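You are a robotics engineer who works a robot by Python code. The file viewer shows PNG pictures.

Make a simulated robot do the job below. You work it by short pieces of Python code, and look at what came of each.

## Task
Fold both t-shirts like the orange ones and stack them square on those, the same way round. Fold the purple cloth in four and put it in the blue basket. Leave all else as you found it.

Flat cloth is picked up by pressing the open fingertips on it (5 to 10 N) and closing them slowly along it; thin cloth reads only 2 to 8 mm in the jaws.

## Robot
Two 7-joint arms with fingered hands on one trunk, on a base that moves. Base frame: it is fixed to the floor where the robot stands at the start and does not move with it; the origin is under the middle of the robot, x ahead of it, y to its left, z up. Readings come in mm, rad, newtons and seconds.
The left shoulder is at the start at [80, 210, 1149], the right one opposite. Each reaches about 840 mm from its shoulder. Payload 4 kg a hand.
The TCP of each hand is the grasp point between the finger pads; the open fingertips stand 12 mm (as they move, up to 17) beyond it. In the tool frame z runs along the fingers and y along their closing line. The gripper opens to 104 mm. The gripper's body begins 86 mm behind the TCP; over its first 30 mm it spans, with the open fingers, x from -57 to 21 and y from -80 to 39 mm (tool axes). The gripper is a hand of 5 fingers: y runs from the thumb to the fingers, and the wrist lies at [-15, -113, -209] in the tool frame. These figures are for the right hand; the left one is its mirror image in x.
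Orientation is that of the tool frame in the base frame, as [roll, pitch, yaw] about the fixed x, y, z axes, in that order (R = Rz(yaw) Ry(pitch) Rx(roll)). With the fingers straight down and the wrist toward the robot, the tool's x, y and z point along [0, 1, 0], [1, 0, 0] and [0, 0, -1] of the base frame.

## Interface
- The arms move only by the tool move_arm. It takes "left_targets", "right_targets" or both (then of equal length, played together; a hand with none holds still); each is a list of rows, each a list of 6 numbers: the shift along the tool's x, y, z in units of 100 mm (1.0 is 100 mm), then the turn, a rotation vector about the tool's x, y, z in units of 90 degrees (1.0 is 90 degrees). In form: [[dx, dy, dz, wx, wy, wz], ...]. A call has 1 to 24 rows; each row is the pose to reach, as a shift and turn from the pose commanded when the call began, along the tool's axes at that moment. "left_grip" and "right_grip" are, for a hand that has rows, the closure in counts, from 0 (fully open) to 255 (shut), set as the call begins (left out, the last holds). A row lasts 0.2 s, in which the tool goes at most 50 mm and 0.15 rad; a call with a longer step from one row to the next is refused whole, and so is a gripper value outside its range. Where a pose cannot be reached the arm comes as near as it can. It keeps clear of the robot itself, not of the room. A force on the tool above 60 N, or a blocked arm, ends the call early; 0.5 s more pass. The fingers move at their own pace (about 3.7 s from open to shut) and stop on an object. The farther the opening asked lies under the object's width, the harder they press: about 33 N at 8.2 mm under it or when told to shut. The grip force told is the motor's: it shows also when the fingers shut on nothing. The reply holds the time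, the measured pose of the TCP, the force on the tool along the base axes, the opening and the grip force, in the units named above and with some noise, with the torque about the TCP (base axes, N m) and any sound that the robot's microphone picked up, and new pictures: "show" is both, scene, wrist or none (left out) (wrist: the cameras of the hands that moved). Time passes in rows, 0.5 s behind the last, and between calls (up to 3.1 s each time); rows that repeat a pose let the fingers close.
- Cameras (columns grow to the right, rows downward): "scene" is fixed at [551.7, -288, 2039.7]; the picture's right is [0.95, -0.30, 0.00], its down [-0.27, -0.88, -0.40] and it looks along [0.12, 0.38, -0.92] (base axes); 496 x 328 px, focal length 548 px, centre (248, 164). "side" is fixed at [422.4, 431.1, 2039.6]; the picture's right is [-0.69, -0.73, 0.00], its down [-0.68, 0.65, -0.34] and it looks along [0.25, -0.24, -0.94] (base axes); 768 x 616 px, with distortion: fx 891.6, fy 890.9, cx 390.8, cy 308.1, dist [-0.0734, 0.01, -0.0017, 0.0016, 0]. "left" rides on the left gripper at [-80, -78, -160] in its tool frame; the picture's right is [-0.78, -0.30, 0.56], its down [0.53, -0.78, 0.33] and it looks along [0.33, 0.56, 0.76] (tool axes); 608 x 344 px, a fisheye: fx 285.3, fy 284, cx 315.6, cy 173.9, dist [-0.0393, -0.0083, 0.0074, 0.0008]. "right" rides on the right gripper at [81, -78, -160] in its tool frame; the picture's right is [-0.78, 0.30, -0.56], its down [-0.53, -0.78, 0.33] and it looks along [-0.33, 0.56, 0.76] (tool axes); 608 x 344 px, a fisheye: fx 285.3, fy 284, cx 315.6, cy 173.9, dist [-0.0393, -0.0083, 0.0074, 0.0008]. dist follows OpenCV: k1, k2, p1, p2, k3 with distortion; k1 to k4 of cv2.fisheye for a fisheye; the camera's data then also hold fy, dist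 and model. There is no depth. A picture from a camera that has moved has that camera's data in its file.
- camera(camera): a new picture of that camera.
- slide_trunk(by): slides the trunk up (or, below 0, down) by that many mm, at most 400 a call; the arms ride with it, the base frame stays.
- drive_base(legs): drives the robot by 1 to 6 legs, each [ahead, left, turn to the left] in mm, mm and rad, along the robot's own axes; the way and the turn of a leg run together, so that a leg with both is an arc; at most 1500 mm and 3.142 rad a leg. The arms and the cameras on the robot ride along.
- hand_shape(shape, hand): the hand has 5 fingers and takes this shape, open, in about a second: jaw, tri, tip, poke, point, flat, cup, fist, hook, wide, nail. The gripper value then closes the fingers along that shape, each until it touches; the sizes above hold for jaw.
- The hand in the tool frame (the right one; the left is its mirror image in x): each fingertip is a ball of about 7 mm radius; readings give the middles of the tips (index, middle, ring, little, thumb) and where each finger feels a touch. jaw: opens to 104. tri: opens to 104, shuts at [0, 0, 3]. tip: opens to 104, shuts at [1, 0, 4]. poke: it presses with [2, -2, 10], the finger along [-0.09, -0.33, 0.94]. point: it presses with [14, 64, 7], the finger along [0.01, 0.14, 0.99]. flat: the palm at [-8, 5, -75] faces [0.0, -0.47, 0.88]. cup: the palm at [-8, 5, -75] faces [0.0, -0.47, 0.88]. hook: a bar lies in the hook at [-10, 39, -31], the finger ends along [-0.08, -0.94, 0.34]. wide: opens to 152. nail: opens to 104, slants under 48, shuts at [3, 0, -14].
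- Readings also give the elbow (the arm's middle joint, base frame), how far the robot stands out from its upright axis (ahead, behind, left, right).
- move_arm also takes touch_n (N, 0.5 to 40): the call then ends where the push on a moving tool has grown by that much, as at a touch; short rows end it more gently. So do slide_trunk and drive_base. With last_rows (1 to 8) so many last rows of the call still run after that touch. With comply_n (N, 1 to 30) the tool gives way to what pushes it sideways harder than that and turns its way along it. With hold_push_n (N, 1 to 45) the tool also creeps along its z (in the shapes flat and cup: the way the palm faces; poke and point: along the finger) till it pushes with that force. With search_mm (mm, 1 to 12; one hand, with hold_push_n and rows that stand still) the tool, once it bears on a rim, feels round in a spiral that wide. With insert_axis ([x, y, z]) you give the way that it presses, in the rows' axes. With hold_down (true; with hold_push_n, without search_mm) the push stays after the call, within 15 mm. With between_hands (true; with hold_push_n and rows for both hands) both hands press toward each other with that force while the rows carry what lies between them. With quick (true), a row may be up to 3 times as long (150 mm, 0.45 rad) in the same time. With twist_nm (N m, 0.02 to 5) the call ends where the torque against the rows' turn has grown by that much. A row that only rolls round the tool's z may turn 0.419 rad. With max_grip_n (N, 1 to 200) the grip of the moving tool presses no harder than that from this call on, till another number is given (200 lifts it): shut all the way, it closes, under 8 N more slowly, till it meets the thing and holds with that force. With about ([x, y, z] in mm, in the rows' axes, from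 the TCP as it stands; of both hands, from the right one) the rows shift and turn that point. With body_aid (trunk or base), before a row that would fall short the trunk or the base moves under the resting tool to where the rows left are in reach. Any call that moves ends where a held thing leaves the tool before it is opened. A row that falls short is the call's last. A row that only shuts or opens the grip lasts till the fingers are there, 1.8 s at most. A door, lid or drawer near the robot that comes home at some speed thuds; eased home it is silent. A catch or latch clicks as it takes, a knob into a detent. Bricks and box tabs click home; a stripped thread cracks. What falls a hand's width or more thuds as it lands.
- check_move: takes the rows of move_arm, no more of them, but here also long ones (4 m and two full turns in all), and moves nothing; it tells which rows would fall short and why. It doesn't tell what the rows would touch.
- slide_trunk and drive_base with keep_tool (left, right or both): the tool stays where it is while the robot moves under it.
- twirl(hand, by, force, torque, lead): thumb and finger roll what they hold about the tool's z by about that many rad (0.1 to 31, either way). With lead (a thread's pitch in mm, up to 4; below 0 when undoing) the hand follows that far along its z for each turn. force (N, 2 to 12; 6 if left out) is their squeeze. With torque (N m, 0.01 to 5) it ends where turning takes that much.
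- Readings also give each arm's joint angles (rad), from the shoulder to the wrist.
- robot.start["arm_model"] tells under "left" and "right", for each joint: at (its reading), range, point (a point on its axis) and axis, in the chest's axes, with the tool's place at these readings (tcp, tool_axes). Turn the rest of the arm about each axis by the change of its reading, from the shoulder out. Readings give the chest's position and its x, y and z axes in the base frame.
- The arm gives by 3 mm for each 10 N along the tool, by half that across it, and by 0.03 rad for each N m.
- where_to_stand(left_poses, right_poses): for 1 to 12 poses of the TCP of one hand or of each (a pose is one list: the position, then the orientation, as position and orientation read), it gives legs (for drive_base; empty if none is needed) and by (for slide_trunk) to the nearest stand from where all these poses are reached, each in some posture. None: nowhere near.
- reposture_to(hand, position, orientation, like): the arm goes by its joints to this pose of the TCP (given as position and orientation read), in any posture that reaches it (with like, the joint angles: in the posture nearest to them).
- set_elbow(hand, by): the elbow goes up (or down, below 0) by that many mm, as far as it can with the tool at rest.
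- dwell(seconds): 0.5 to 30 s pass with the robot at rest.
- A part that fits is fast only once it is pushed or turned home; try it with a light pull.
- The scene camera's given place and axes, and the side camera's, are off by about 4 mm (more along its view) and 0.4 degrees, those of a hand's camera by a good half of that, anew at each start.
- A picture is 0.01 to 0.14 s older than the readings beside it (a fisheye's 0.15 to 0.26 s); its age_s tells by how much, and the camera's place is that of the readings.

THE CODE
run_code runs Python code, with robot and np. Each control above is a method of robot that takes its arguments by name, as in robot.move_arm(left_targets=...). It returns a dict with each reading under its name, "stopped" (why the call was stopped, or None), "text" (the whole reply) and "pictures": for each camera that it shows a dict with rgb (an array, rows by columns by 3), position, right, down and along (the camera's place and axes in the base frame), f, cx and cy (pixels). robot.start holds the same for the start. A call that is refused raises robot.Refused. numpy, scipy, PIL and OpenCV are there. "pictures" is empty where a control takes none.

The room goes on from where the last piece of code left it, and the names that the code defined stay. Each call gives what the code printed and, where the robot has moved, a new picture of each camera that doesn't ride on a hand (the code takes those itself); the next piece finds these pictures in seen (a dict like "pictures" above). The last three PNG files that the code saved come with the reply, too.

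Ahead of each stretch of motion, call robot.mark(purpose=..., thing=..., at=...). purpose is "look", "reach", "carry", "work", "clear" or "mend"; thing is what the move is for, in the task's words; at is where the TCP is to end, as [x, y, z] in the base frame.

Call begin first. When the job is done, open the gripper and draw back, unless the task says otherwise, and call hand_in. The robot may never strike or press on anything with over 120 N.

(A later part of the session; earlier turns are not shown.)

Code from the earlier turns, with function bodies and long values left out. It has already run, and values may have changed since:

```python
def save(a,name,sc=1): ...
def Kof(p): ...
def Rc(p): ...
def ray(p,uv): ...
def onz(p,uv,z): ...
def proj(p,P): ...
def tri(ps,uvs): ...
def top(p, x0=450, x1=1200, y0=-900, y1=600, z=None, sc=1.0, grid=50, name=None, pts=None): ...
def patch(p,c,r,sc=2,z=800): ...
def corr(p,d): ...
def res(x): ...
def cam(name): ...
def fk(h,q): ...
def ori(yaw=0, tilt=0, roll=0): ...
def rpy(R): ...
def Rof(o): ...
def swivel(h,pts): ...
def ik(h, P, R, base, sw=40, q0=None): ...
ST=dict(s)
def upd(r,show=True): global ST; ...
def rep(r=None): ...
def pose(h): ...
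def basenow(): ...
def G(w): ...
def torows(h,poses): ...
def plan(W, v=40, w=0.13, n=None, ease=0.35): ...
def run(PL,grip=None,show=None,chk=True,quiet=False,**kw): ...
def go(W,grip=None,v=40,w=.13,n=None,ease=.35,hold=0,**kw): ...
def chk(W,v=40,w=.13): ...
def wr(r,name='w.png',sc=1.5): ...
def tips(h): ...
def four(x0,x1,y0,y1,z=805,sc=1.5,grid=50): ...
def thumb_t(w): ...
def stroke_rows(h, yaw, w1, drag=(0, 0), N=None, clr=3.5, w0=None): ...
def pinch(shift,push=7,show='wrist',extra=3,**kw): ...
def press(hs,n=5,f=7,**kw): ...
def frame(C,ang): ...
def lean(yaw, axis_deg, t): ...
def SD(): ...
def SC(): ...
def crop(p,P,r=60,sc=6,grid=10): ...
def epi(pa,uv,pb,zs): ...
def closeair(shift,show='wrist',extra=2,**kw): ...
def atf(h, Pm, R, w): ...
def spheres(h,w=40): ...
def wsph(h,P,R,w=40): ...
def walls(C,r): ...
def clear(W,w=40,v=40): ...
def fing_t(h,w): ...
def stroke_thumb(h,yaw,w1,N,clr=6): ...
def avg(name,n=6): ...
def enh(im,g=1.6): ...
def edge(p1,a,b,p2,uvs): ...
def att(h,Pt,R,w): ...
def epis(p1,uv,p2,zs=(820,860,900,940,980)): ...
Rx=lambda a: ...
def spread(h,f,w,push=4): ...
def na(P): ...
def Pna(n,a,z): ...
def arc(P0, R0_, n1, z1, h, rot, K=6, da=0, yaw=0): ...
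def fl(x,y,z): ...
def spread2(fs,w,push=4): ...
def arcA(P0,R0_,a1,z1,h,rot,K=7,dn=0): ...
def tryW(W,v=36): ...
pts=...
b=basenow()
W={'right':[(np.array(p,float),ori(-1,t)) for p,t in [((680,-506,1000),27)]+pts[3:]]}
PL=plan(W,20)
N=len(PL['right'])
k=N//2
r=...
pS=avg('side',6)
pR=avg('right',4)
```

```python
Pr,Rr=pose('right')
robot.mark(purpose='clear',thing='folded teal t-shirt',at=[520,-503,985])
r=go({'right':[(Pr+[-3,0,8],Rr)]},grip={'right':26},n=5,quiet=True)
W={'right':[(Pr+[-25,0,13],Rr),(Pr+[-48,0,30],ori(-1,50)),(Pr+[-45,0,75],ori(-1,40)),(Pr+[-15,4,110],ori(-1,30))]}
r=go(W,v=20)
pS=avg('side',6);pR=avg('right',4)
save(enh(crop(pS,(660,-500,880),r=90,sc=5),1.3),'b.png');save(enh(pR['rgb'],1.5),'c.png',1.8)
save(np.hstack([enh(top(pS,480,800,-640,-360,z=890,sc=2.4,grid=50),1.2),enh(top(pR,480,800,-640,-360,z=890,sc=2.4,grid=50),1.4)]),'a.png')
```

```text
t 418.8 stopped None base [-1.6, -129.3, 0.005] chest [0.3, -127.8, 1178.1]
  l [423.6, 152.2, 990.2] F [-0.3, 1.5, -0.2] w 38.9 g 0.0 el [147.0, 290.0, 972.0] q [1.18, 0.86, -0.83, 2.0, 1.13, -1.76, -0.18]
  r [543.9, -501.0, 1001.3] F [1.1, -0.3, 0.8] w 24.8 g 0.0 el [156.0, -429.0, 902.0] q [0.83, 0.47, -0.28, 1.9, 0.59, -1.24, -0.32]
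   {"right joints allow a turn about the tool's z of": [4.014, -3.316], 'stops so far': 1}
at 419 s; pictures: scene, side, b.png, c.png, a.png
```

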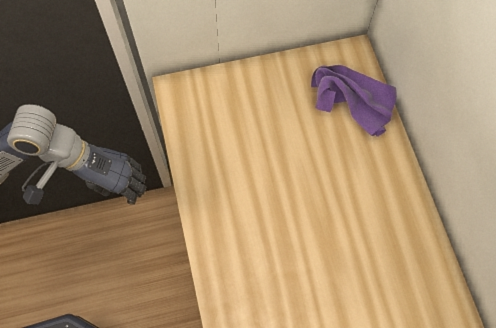

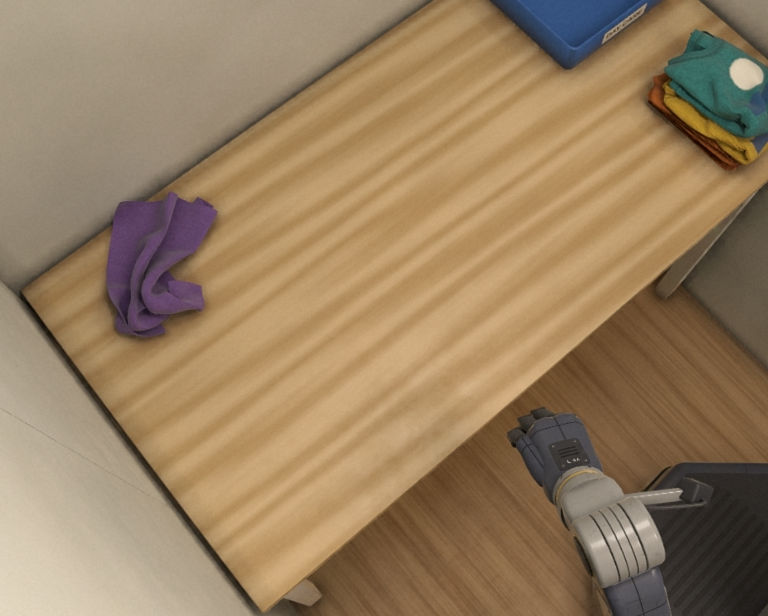

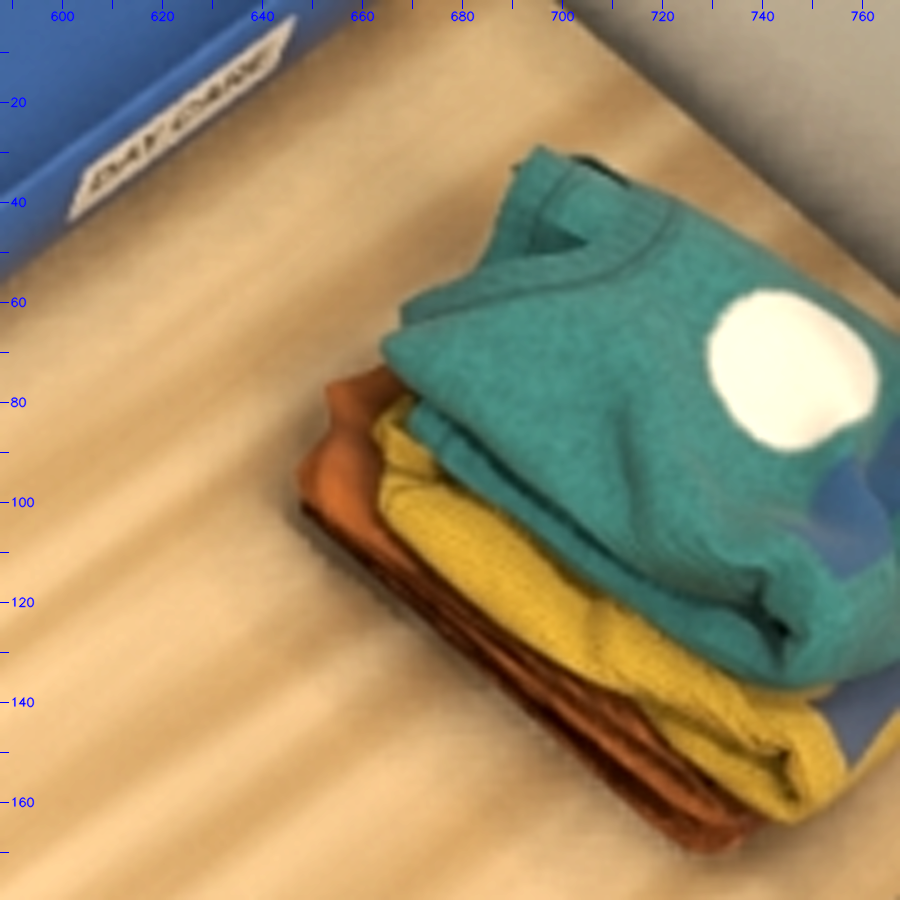

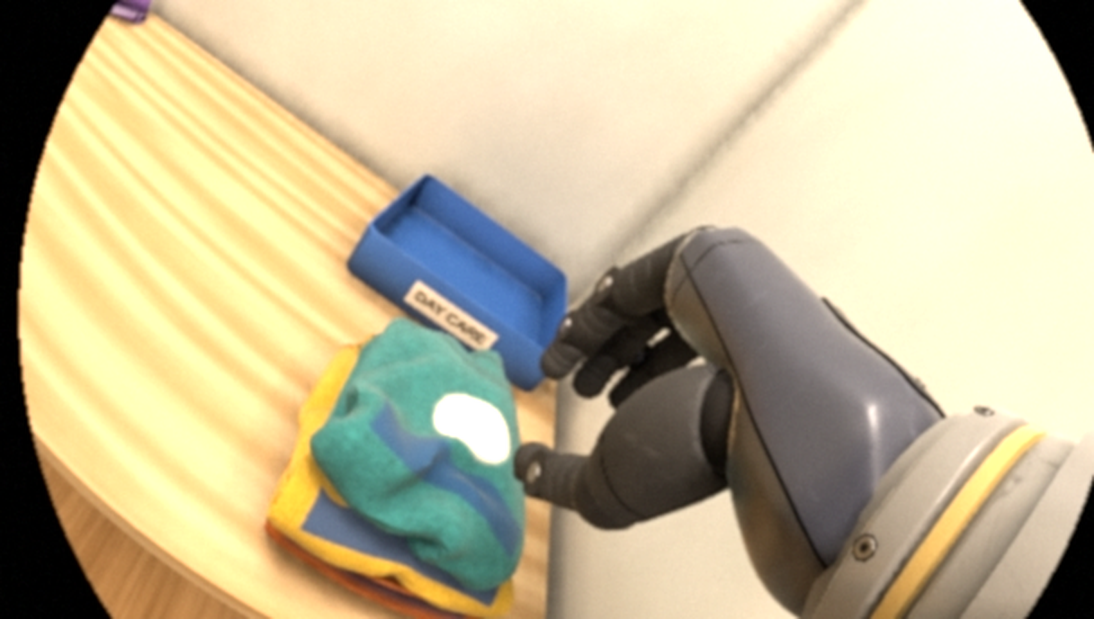

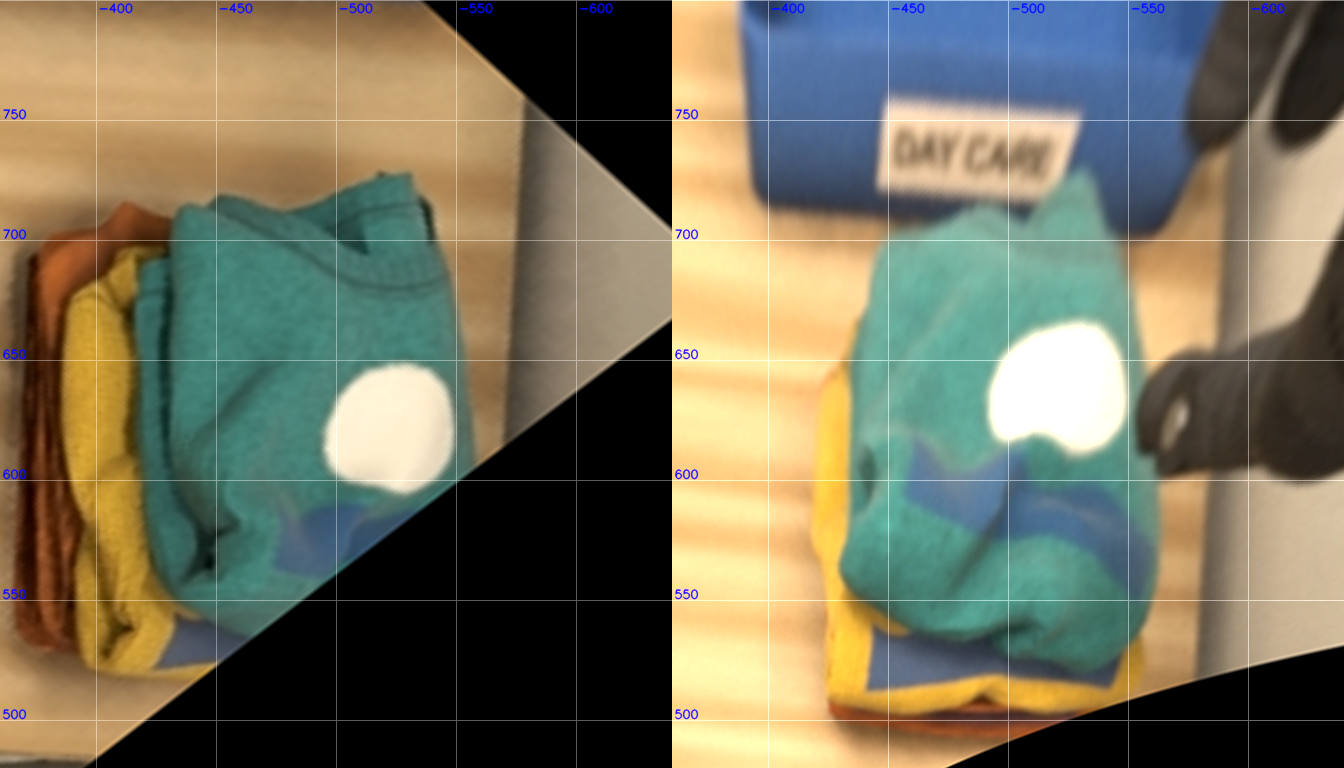

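```python
robot.mark(purpose='work',thing='stack of t-shirts',at=[614,-497,805])
upd(robot.hand_shape(shape='flat',hand='right'))
Rf=ori(0,32)
r=go({'right':[(np.array([600,-497,925.]),Rf),(np.array([614,-497,865.]),Rf)]},grip={'right':104},v=30)
print(ST['right_fingertips'],tips('right').round(0))
r=go({'right':[(np.array([614,-497,790.]),Rf)]},v=8,ease=0,touch_n=10)
print(tips('right').round(0),ST.get('right_touch'))
pS=avg('side',4);pR=avg('right',4)
save(enh(crop(pS,(660,-500,880),r=90,sc=5),1.3),'b.png');save(enh(pR['rgb'],1.5),'c.png',1.8)
```

```text
t 419.7 stopped None base [-1.6, -129.3, 0.005] chest [0.2, -127.7, 1178.1]
  l [423.6, 152.4, 990.0] F [-0.3, 1.4, -0.3] w 38.9 g 0.1 el [147.0, 290.0, 972.0] q [1.18, 0.86, -0.83, 2.0, 1.13, -1.76, -0.18]
  r [543.4, -500.2, 1001.6] F [0.5, -0.2, 0.6] w 96.1 g 0.1 el [155.0, -428.0, 902.0] q [0.83, 0.47, -0.28, 1.9, 0.6, -1.24, -0.32]
   {'stops so far': 1}
t 421.4 stopped None base [-1.6, -129.3, 0.005] chest [0.3, -127.6, 1178.1]
  l [423.6, 152.4, 990.0] F [-0.1, 1.6, -0.1] w 38.9 g 0.0 el [146.0, 290.0, 972.0] q [1.18, 0.86, -0.83, 2.0, 1.13, -1.76, -0.18]
  r [613.1, -496.9, 864.0] F [-1.0, -1.0, 1.1] w 96.1 g 0.1 el [140.0, -402.0, 891.0] q [0.74, 0.36, -0.32, 1.47, 0.7, -0.73, -0.62]
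   {"right joints allow a turn about the tool's z of": [3.665, -2.967], 'stops so far': 1}
[[11.4, 95.4, -24.6], [-10.1, 105.3, -19.4], [-32.5, 98.0, -24.0], [-54.7, 76.3, -35.6], [39.1, 55.8, -47.1]] [[ 681. -485.  935.]
 [ 692. -507.  936.]
 [ 684. -529.  936.]
 [ 659. -551.  935.]
 [ 636. -458.  933.]]
t 424.8 stopped stopped in row 10 (right hand): the force on the tool changed by as much as was asked; the commanded pose now lies on the row's line, as far along as the tool got base [-1.6, -129.3, 0.005] chest [-0.5, -127.3, 1178.0]
  l [423.5, 152.5, 989.9] F [-1.1, 1.6, 0.8] w 38.9 g 0.1 el [147.0, 290.0, 972.0] q [1.18, 0.86, -0.83, 2.0, 1.13, -1.76, -0.18]
  r [615.0, -498.0, 809.1] F [-0.1, -0.3, 5.4] w 0.0 g 0.1 el [133.0, -395.0, 888.0] q [0.74, 0.33, -0.33, 1.32, 0.84, -0.59, -0.81]
   {"right joints allow a turn about the tool's z of": [0.175, -2.793], 'stops so far': 1}
[[ 684. -486.  882.]
 [ 694. -508.  881.]
 [ 685. -530.  880.]
 [ 659. -553.  881.]
 [ 639. -457.  878.]] [None, None, None, None, [4.3, -25.6, 9.0]]
at 426 s; pictures: scene, side, b.png, c.png
```

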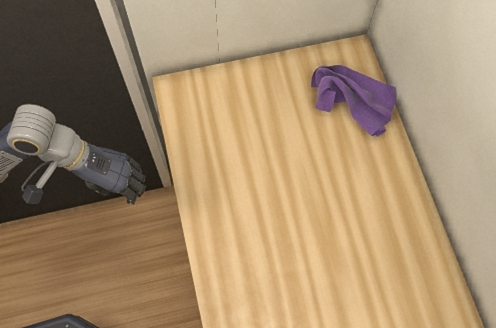

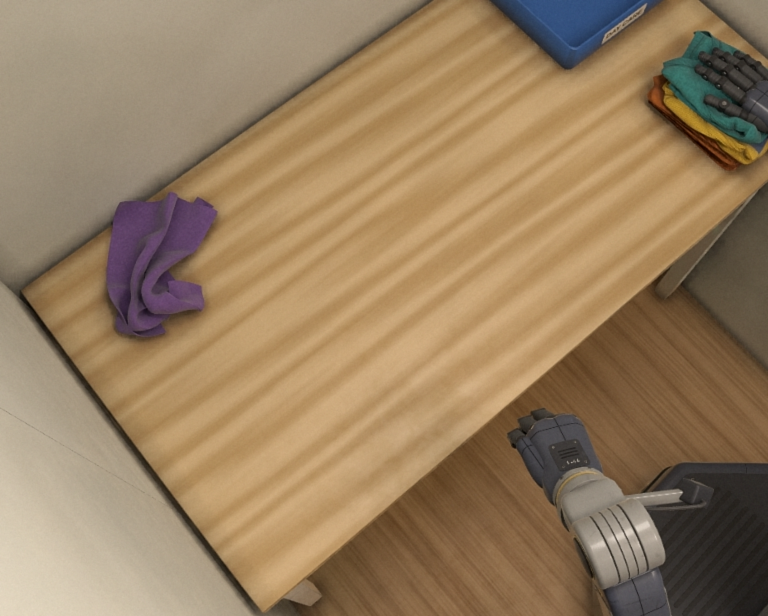

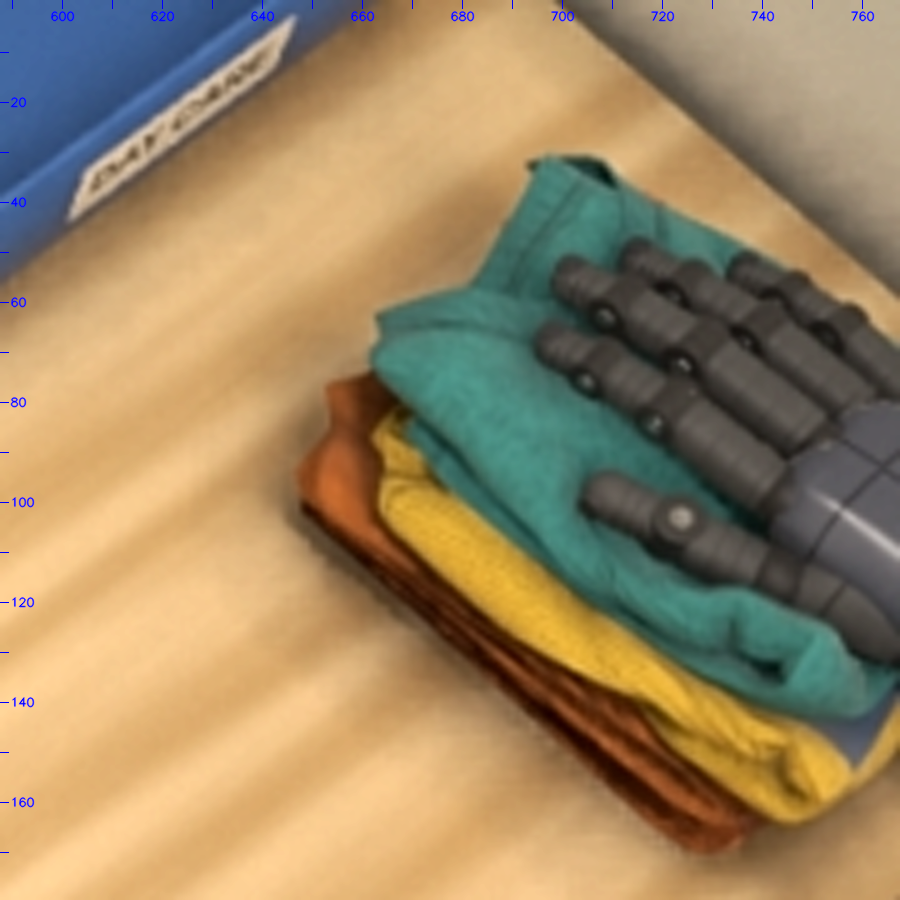

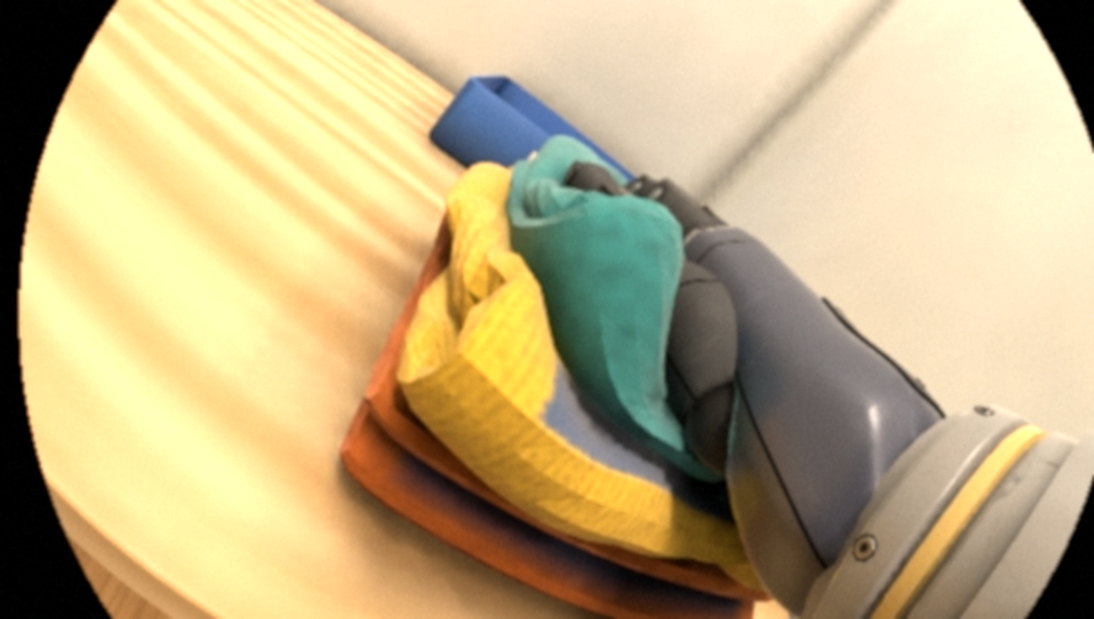

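```python
robot.mark(purpose='clear',thing='stack of t-shirts',at=[640,-500,1000])
r=go({'right':[(np.array([614,-497,880.]),Rf),(np.array([630,-505,960.]),ori(0,15)),(np.array([660,-520,1010.]),ori(0,-2))]},v=30)
pS=avg('side',6);pR=avg('right',6)
save(enh(crop(pS,(660,-500,880),r=90,sc=5),1.3),'b.png');save(enh(pR['rgb'],1.5),'c.png',1.8)
save(np.hstack([enh(top(pS,480,800,-640,-360,z=885,sc=2.4,grid=50),1.2),enh(top(pR,480,800,-640,-360,z=885,sc=2.4,grid=50),1.4)]),'a.png');print(pR['position'])
```

```text
t 428.3 stopped None base [-1.6, -129.3, 0.005] chest [1.1, -127.8, 1178.1]
  l [423.6, 152.3, 990.1] F [-1.0, 1.1, -0.1] w 38.9 g 0.1 el [146.0, 290.0, 972.0] q [1.18, 0.86, -0.83, 2.0, 1.13, -1.76, -0.18]
  r [659.0, -519.1, 1007.6] F [-1.2, 0.3, 0.4] w 96.1 g 0.2 el [309.0, -483.0, 1050.0] q [0.55, 1.19, -0.31, 0.97, 0.48, -1.52, -0.2]
   {"right joints allow a turn about the tool's z of": [1.745, -0.873], 'stops so far': 1}
[ 585.9 -439.2 1170. ]
at 428 s; pictures: scene, side, b.png, c.png, a.png
```

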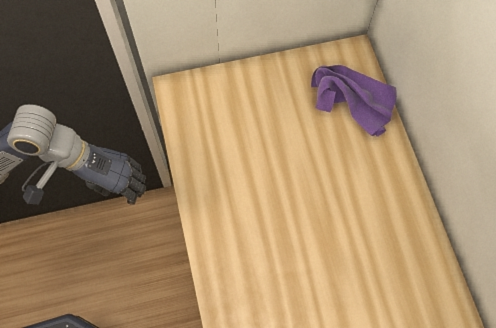

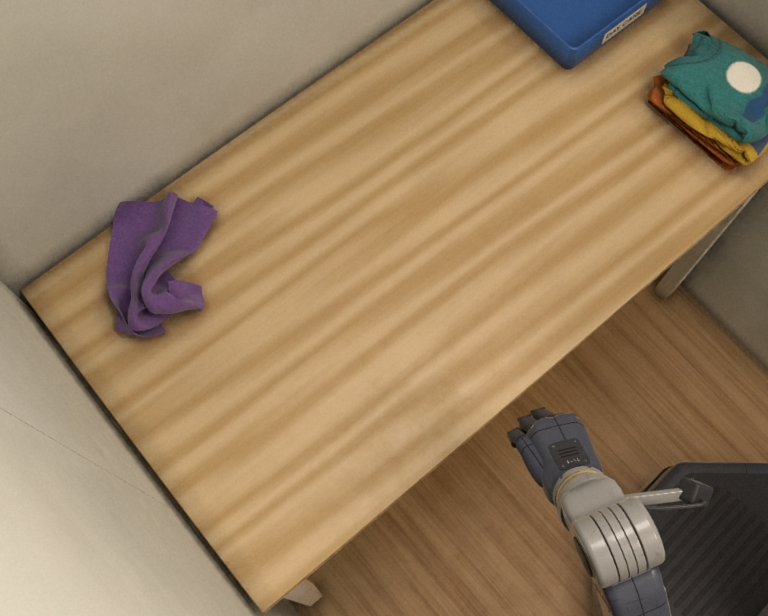

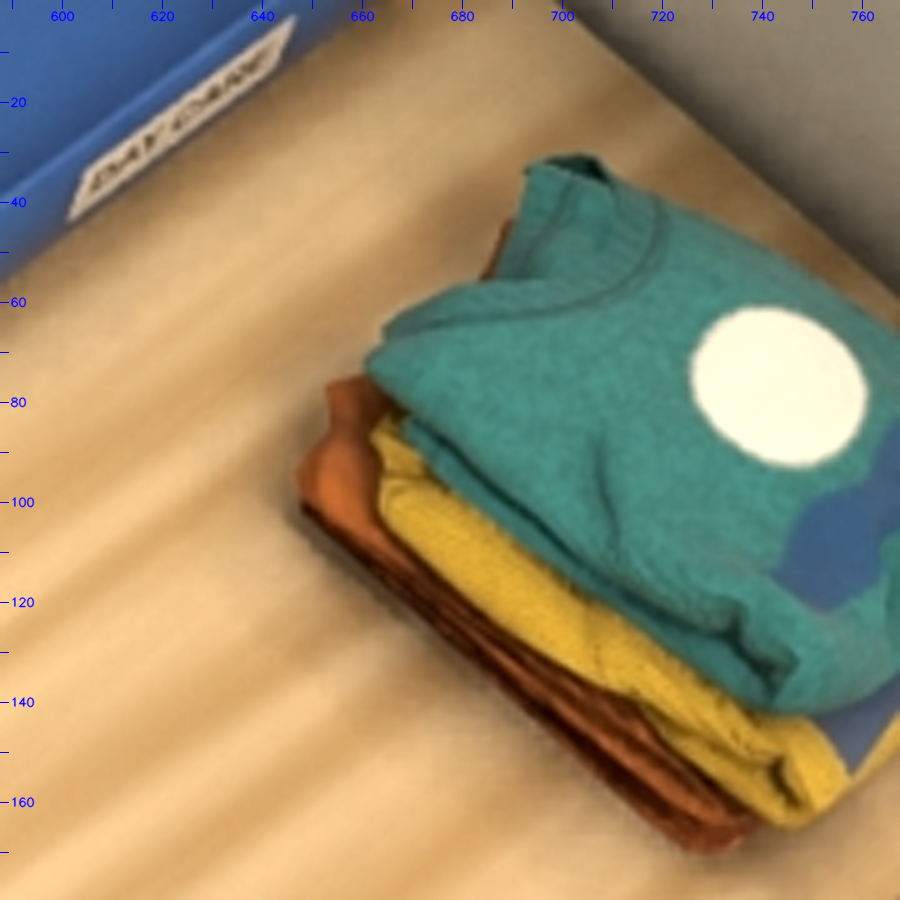

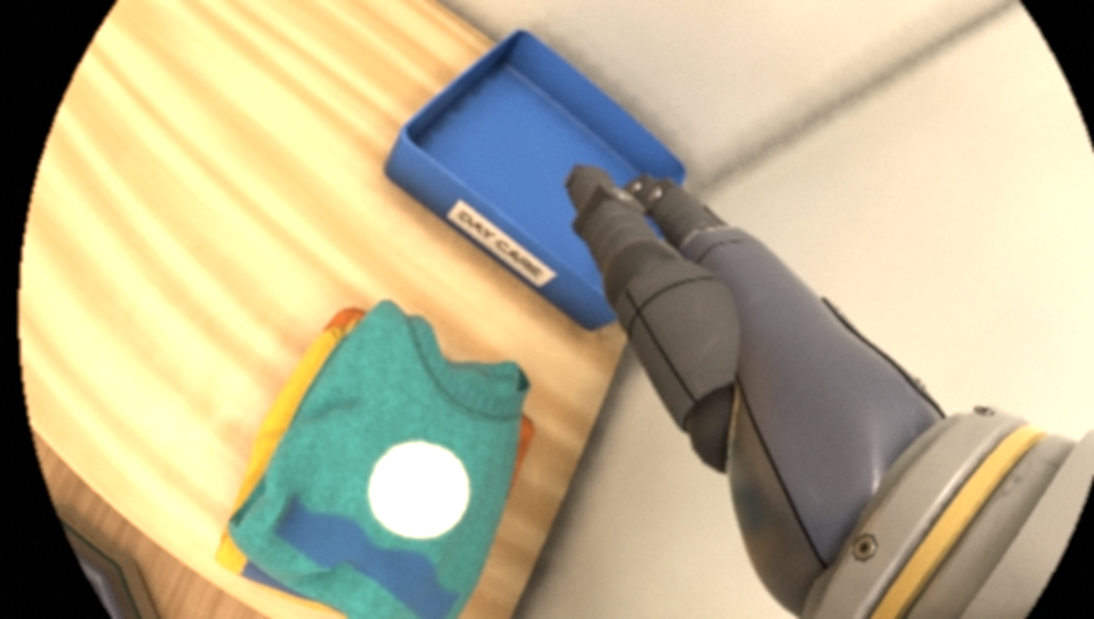

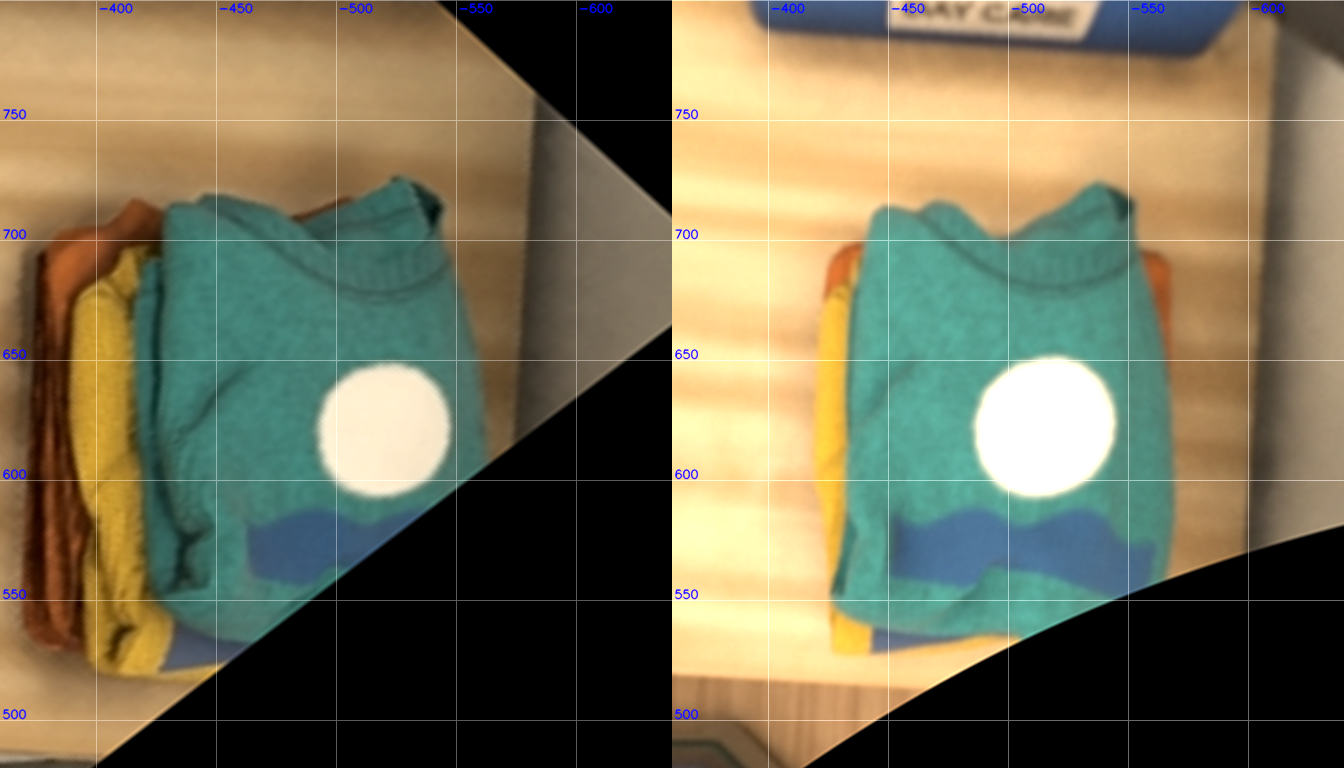

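```python
robot.mark(purpose='reach',thing='folded teal t-shirt',at=[676,-497,905])
upd(robot.hand_shape(shape='jaw',hand='right'))
upd(robot.drive_base(legs=[[70,40,0]]))
Rs_=ori(-90,1)
W={'right':[(np.array([700,-490,965.]),ori(-55,0)),(np.array([678,-497,925.]),Rs_),(np.array([678,-497,900.]),Rs_)]}
chk({'right':W['right']+[(np.array([678,-497,865.]),Rs_),(np.array([590,-497,905.]),Rs_),(np.array([590,-497,865.]),Rs_)]});clear(W,60)
b=basenow()
for P in [(678,-497,880),(590,-497,880)]:
  for sw in (20,50):
    q,e,el,s=ik('right',P,Rs_,b,sw,q0=np.array([.5,1.2,-.8,1.,.8,-1.5,1.5]));print(P,sw,q.round(2),round(e,1),el.round(0),round(s))
```

```text
t 429.2 stopped None base [-1.6, -129.3, 0.005] chest [1.0, -127.9, 1178.1]
  l [423.6, 152.2, 990.1] F [-0.8, 1.3, 0.2] w 38.9 g 0.1 el [146.0, 290.0, 972.0] q [1.18, 0.86, -0.83, 2.0, 1.13, -1.76, -0.18]
  r [659.6, -518.9, 1006.6] F [-1.3, 0.0, 1.9] w 97.6 g 0.0 el [308.0, -482.0, 1049.0] q [0.55, 1.19, -0.31, 0.97, 0.48, -1.51, -0.2]
   {'stops so far': 1}
t 431.0 stopped None base [68.3, -88.3, 0.003] chest [71.5, -88.2, 1178.2]
  l [493.9, 191.8, 990.2] F [-0.9, 1.6, -0.3] w 38.9 g 0.0 el [217.0, 330.0, 972.0] q [1.18, 0.86, -0.83, 2.0, 1.13, -1.76, -0.18]
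  r [729.8, -479.4, 1006.9] F [-1.4, 1.0, -0.6] w 101.5 g 0.1 el [379.0, -443.0, 1049.0] q [0.55, 1.19, -0.31, 0.97, 0.48, -1.52, -0.2]
   {'stops so far': 1}
18 every row is in reach
right fingertips at the last pose, as now bent (base frame): [[596.0, -555.0, 863.0], [579.0, -557.0, 862.0], [563.0, -557.0, 866.0], [547.0, -552.0, 885.0], [590.0, -437.0, 863.0]]
hand-hand [554, 549, 545, 542, 541, 542, 536, 525, 517, 510, 506, 503, 501, 497] walls b/l/r [312. 236.  91.]
(678, -497, 880) 20 [ 0.33  1.   -0.41  0.85 -0.32 -1.74  1.42] 0.0 [ 375. -384. 1002.] 20
(678, -497, 880) 50 [ 0.51  1.14 -0.98  0.85  0.2  -1.76  1.64] 0.0 [ 373. -444. 1043.] 50
(590, -497, 880) 20 [ 0.51  0.75 -0.52  1.34 -0.34 -1.93  1.34] 0.0 [ 310. -401.  947.] 20
(590, -497, 880) 50 [ 0.8   0.99 -1.12  1.34  0.2  -1.95  1.68] 0.0 [ 306. -487. 1006.] 50
at 431 s; pictures: scene, side
```

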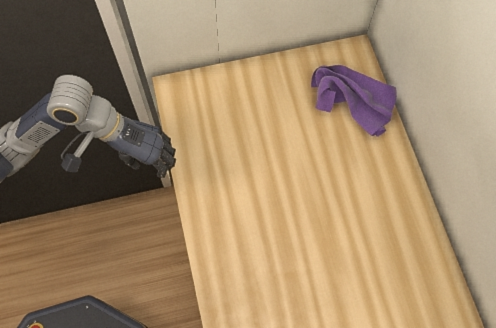

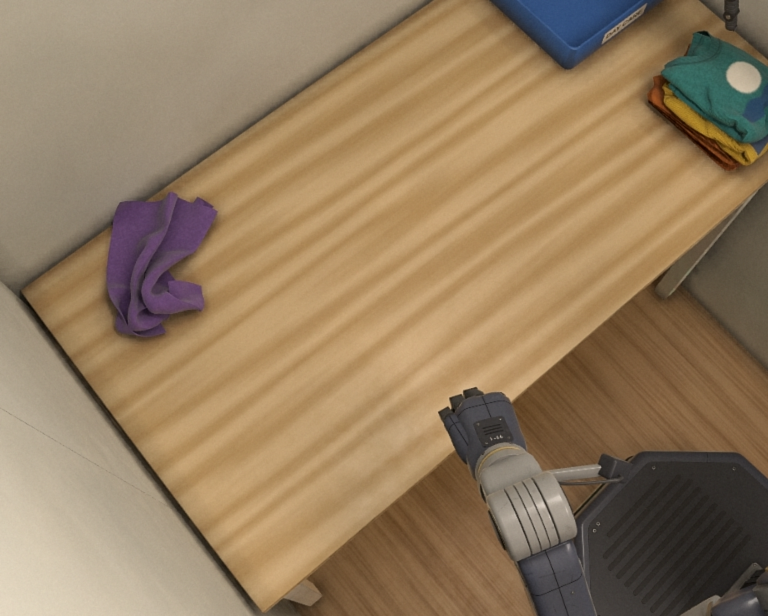

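```python
robot.mark(purpose='work',thing='folded teal t-shirt',at=[682,-497,872])
W={'right':[(np.array([705,-490,965.]),ori(-55,0)),(np.array([682,-497,925.]),Rs_),(np.array([682,-497,895.]),Rs_)]}
r=go(W,grip={'right':62},v=30)
r=go({'right':[(np.array([682,-497,872.]),Rs_)]},v=8,hold=1)
r=go({'right':[(np.array([682,-498,868.]),Rs_)]},grip={'right':100},n=8)
pS=avg('side',4);pR=avg('right',4)
save(enh(crop(pS,(660,-500,880),r=90,sc=5),1.3),'b.png');save(enh(pR['rgb'],1.5),'c.png',1.8)
```

```text
t 434.2 stopped None base [68.2, -88.3, 0.003] chest [71.5, -88.1, 1177.5]
  l [494.2, 191.9, 990.0] F [-0.4, 0.3, 0.8] w 38.9 g 0.1 el [217.0, 330.0, 972.0] q [1.18, 0.86, -0.83, 2.0, 1.13, -1.76, -0.18]
  r [682.2, -496.9, 894.7] F [-1.7, -0.1, -0.2] w 61.2 g 0.0 el [380.0, -382.0, 1004.0] q [0.32, 1.02, -0.38, 0.88, -0.35, -1.77, 1.39]
   {"right joints allow a turn about the tool's z of": [0.524, -2.793], 'stops so far': 1}
t 435.5 stopped None base [68.2, -88.3, 0.003] chest [71.0, -87.8, 1177.5]
  l [494.0, 192.2, 989.9] F [-0.4, 0.2, 0.8] w 38.9 g 0.0 el [217.0, 330.0, 972.0] q [1.18, 0.86, -0.83, 2.0, 1.13, -1.76, -0.18]
  r [682.3, -497.4, 873.1] F [-0.6, 0.0, 3.6] w 60.8 g 0.0 el [375.0, -379.0, 997.0] q [0.32, 0.99, -0.38, 0.85, -0.35, -1.72, 1.41]
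   {"right joints allow a turn about the tool's z of": [0.524, -2.793], 'stops so far': 1}
t 438.3 stopped None base [68.2, -88.3, 0.003] chest [71.2, -87.9, 1177.5]
  l [494.0, 192.0, 990.0] F [-0.5, 0.2, 0.8] w 38.9 g 0.1 el [217.0, 330.0, 972.0] q [1.18, 0.86, -0.83, 2.0, 1.13, -1.76, -0.18]
  r [681.9, -497.5, 868.1] F [-2.2, 0.2, 3.5] w 96.5 g 0.0 el [376.0, -379.0, 997.0] q [0.32, 0.99, -0.38, 0.83, -0.35, -1.72, 1.42]
   {"right joints allow a turn about the tool's z of": [0.524, -2.618], 'stops so far': 1}
at 438 s; pictures: scene, side, b.png, c.png
```

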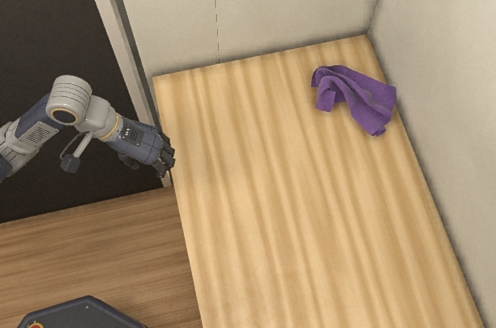

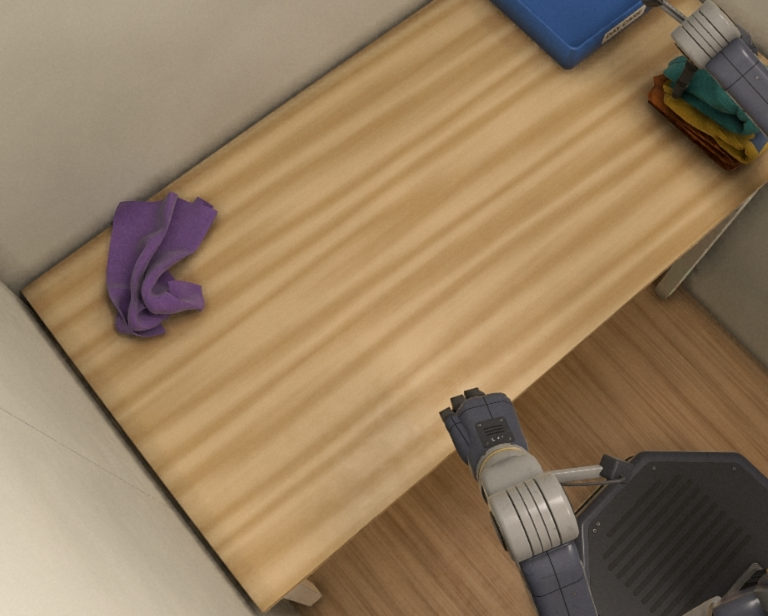

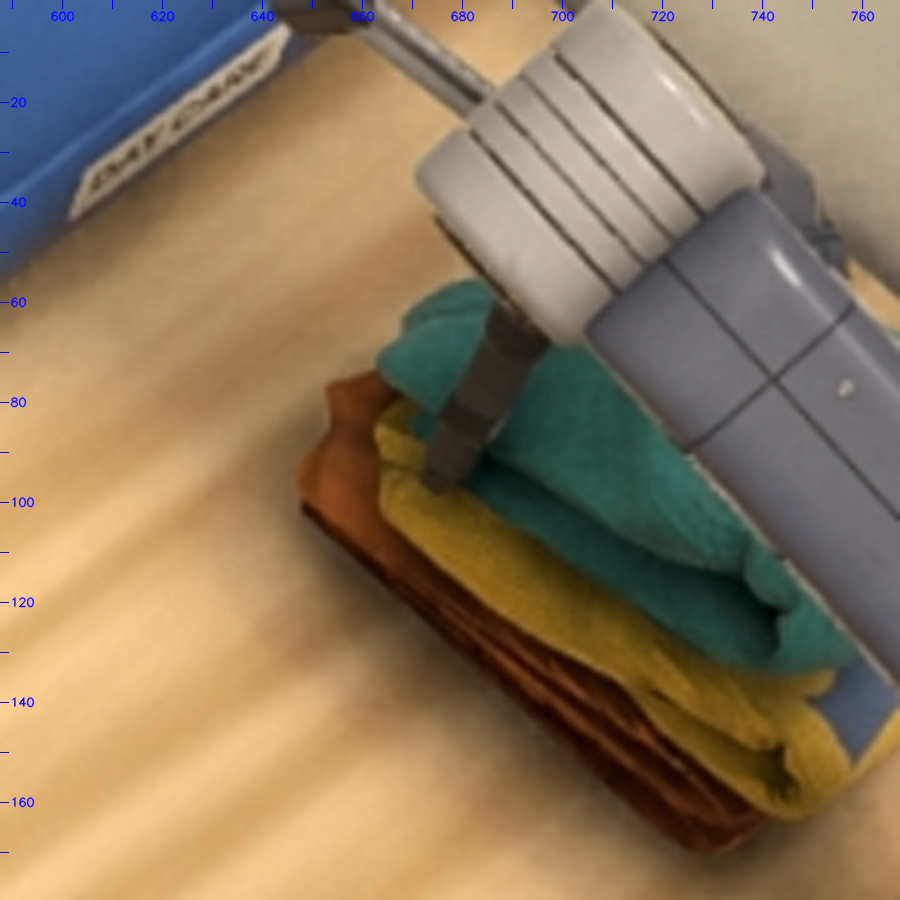

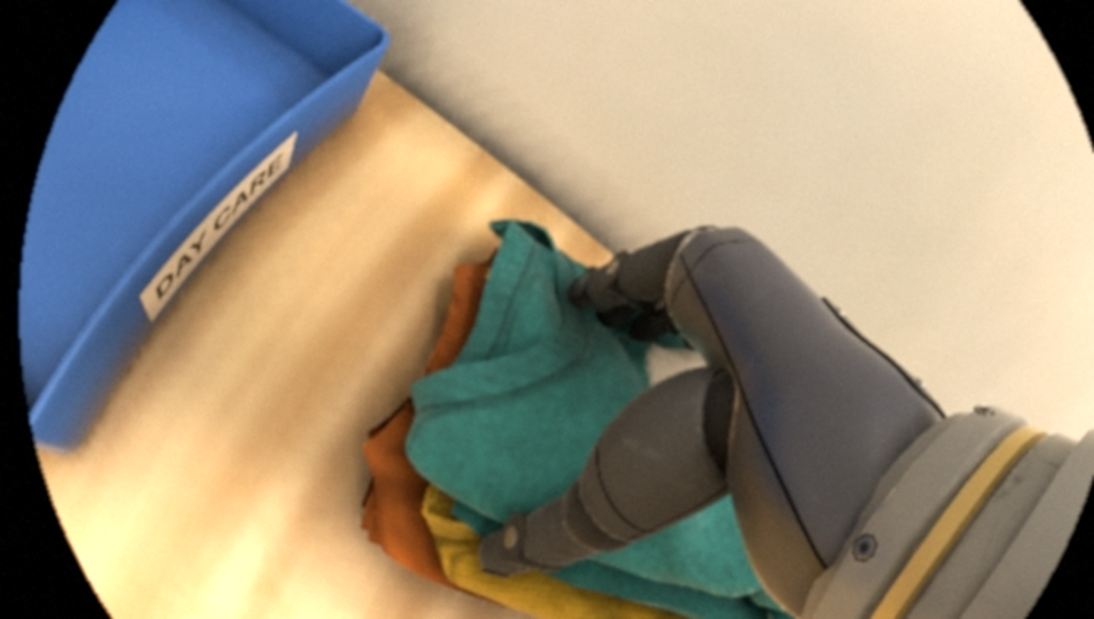

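```python
r=go({'right':[(np.array([678,-498,900.]),Rs_),(np.array([655,-502,945.]),Rs_)]},grip={'right':96},v=18)
pS=avg('side',6);pR=avg('right',6)
save(enh(pR['rgb'],1.5),'c.png',1.8)
save(np.hstack([enh(top(pS,480,800,-640,-360,z=885,sc=2.4,grid=50),1.2),enh(top(pR,480,800,-640,-360,z=885,sc=2.4,grid=50),1.4)]),'a.png');print(pR['position'])
```

```text
t 439.8 stopped None base [68.2, -88.3, 0.003] chest [71.3, -88.0, 1177.5]
  l [494.1, 191.9, 990.0] F [-0.4, 0.2, 0.8] w 38.9 g 0.2 el [217.0, 330.0, 972.0] q [1.18, 0.86, -0.83, 2.0, 1.13, -1.76, -0.18]
  r [654.1, -502.4, 943.4] F [-1.5, 1.6, 0.3] w 96.8 g 0.0 el [376.0, -392.0, 1004.0] q [0.37, 1.02, -0.37, 1.06, -0.36, -1.92, 1.28]
   {"right joints allow a turn about the tool's z of": [0.873, -2.967], 'stops so far': 1}
[ 735.  -422.1 1101.4]
at 440 s; pictures: scene, side, c.png, a.png
```

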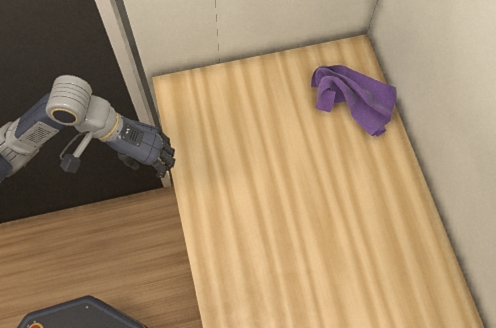

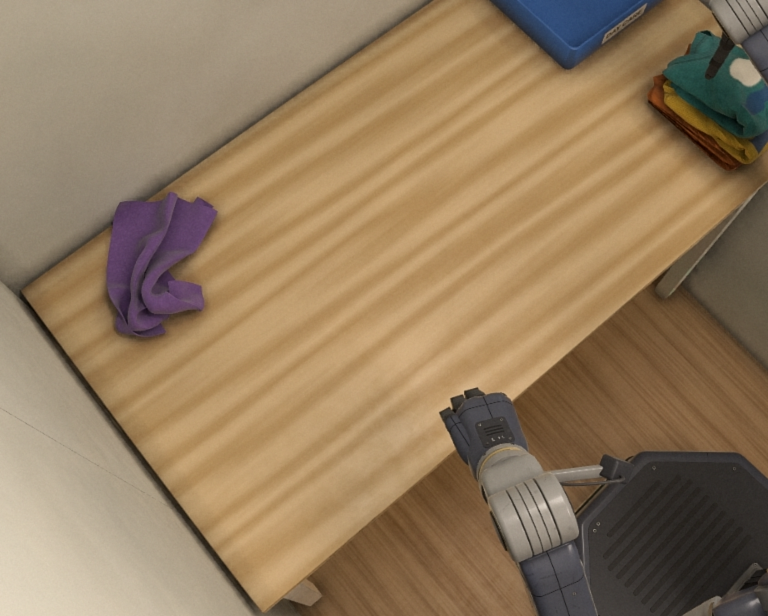

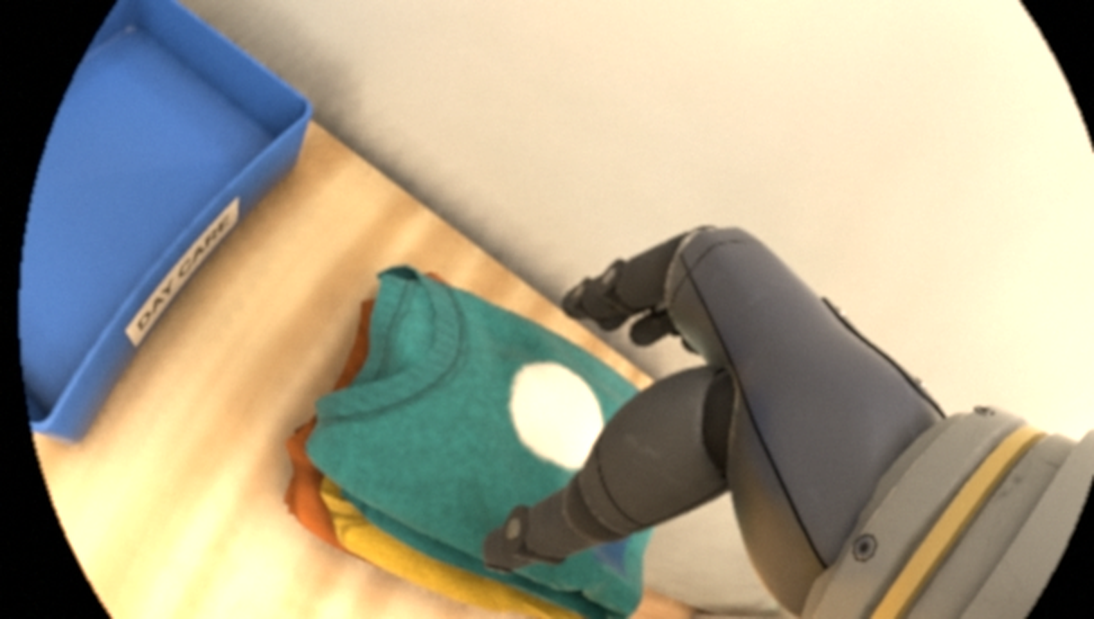

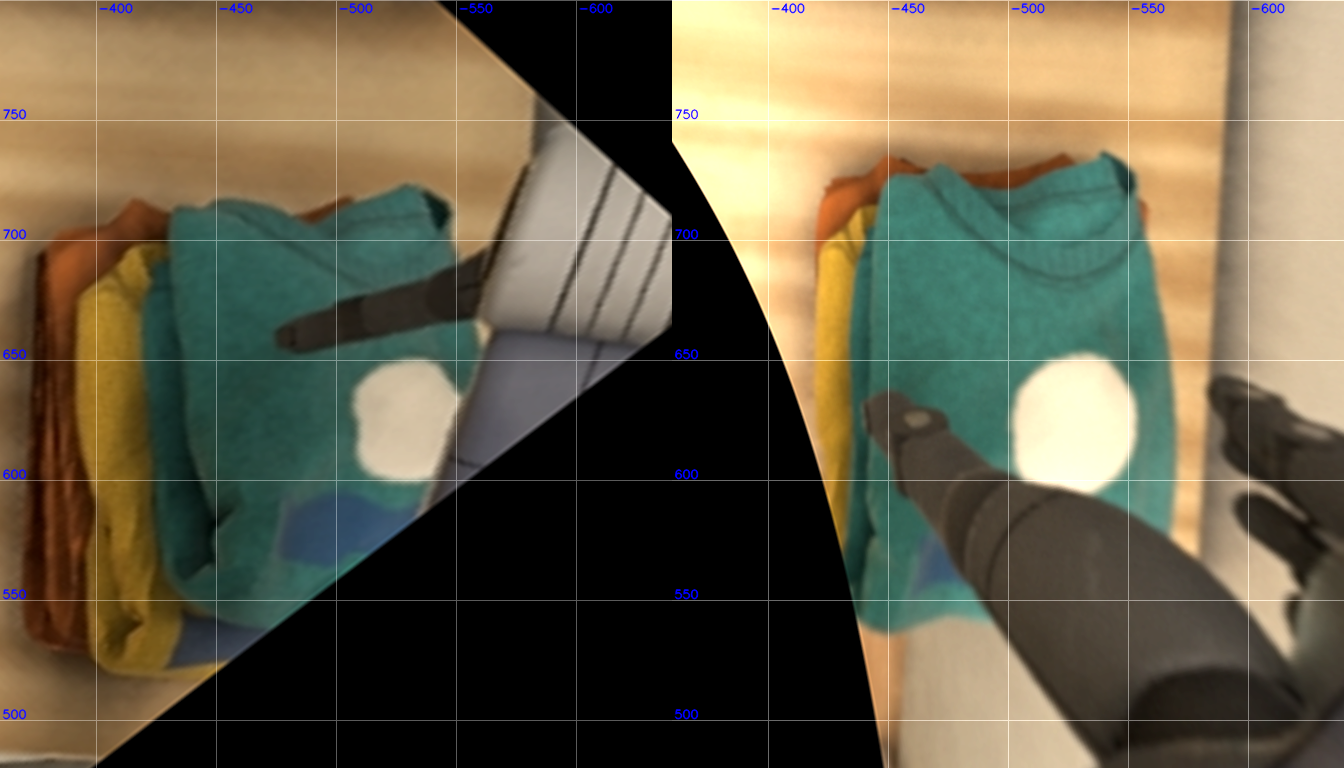

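```python
pS=avg('side',12);pC=avg('scene',16)
a=enh(top(pS,900,1190,170,470,z=810,sc=3.2,grid=50),1.7);b=enh(top(pC,900,1190,170,470,z=810,sc=3.2,grid=50),1.5)
save(a,'a.png');save(b,'b.png')
save(enh(crop(pS,(1040,320,810),r=85,sc=6),1.9),'c.png')
```

```text
at 440 s; pictures: a.png, b.png, c.png
```

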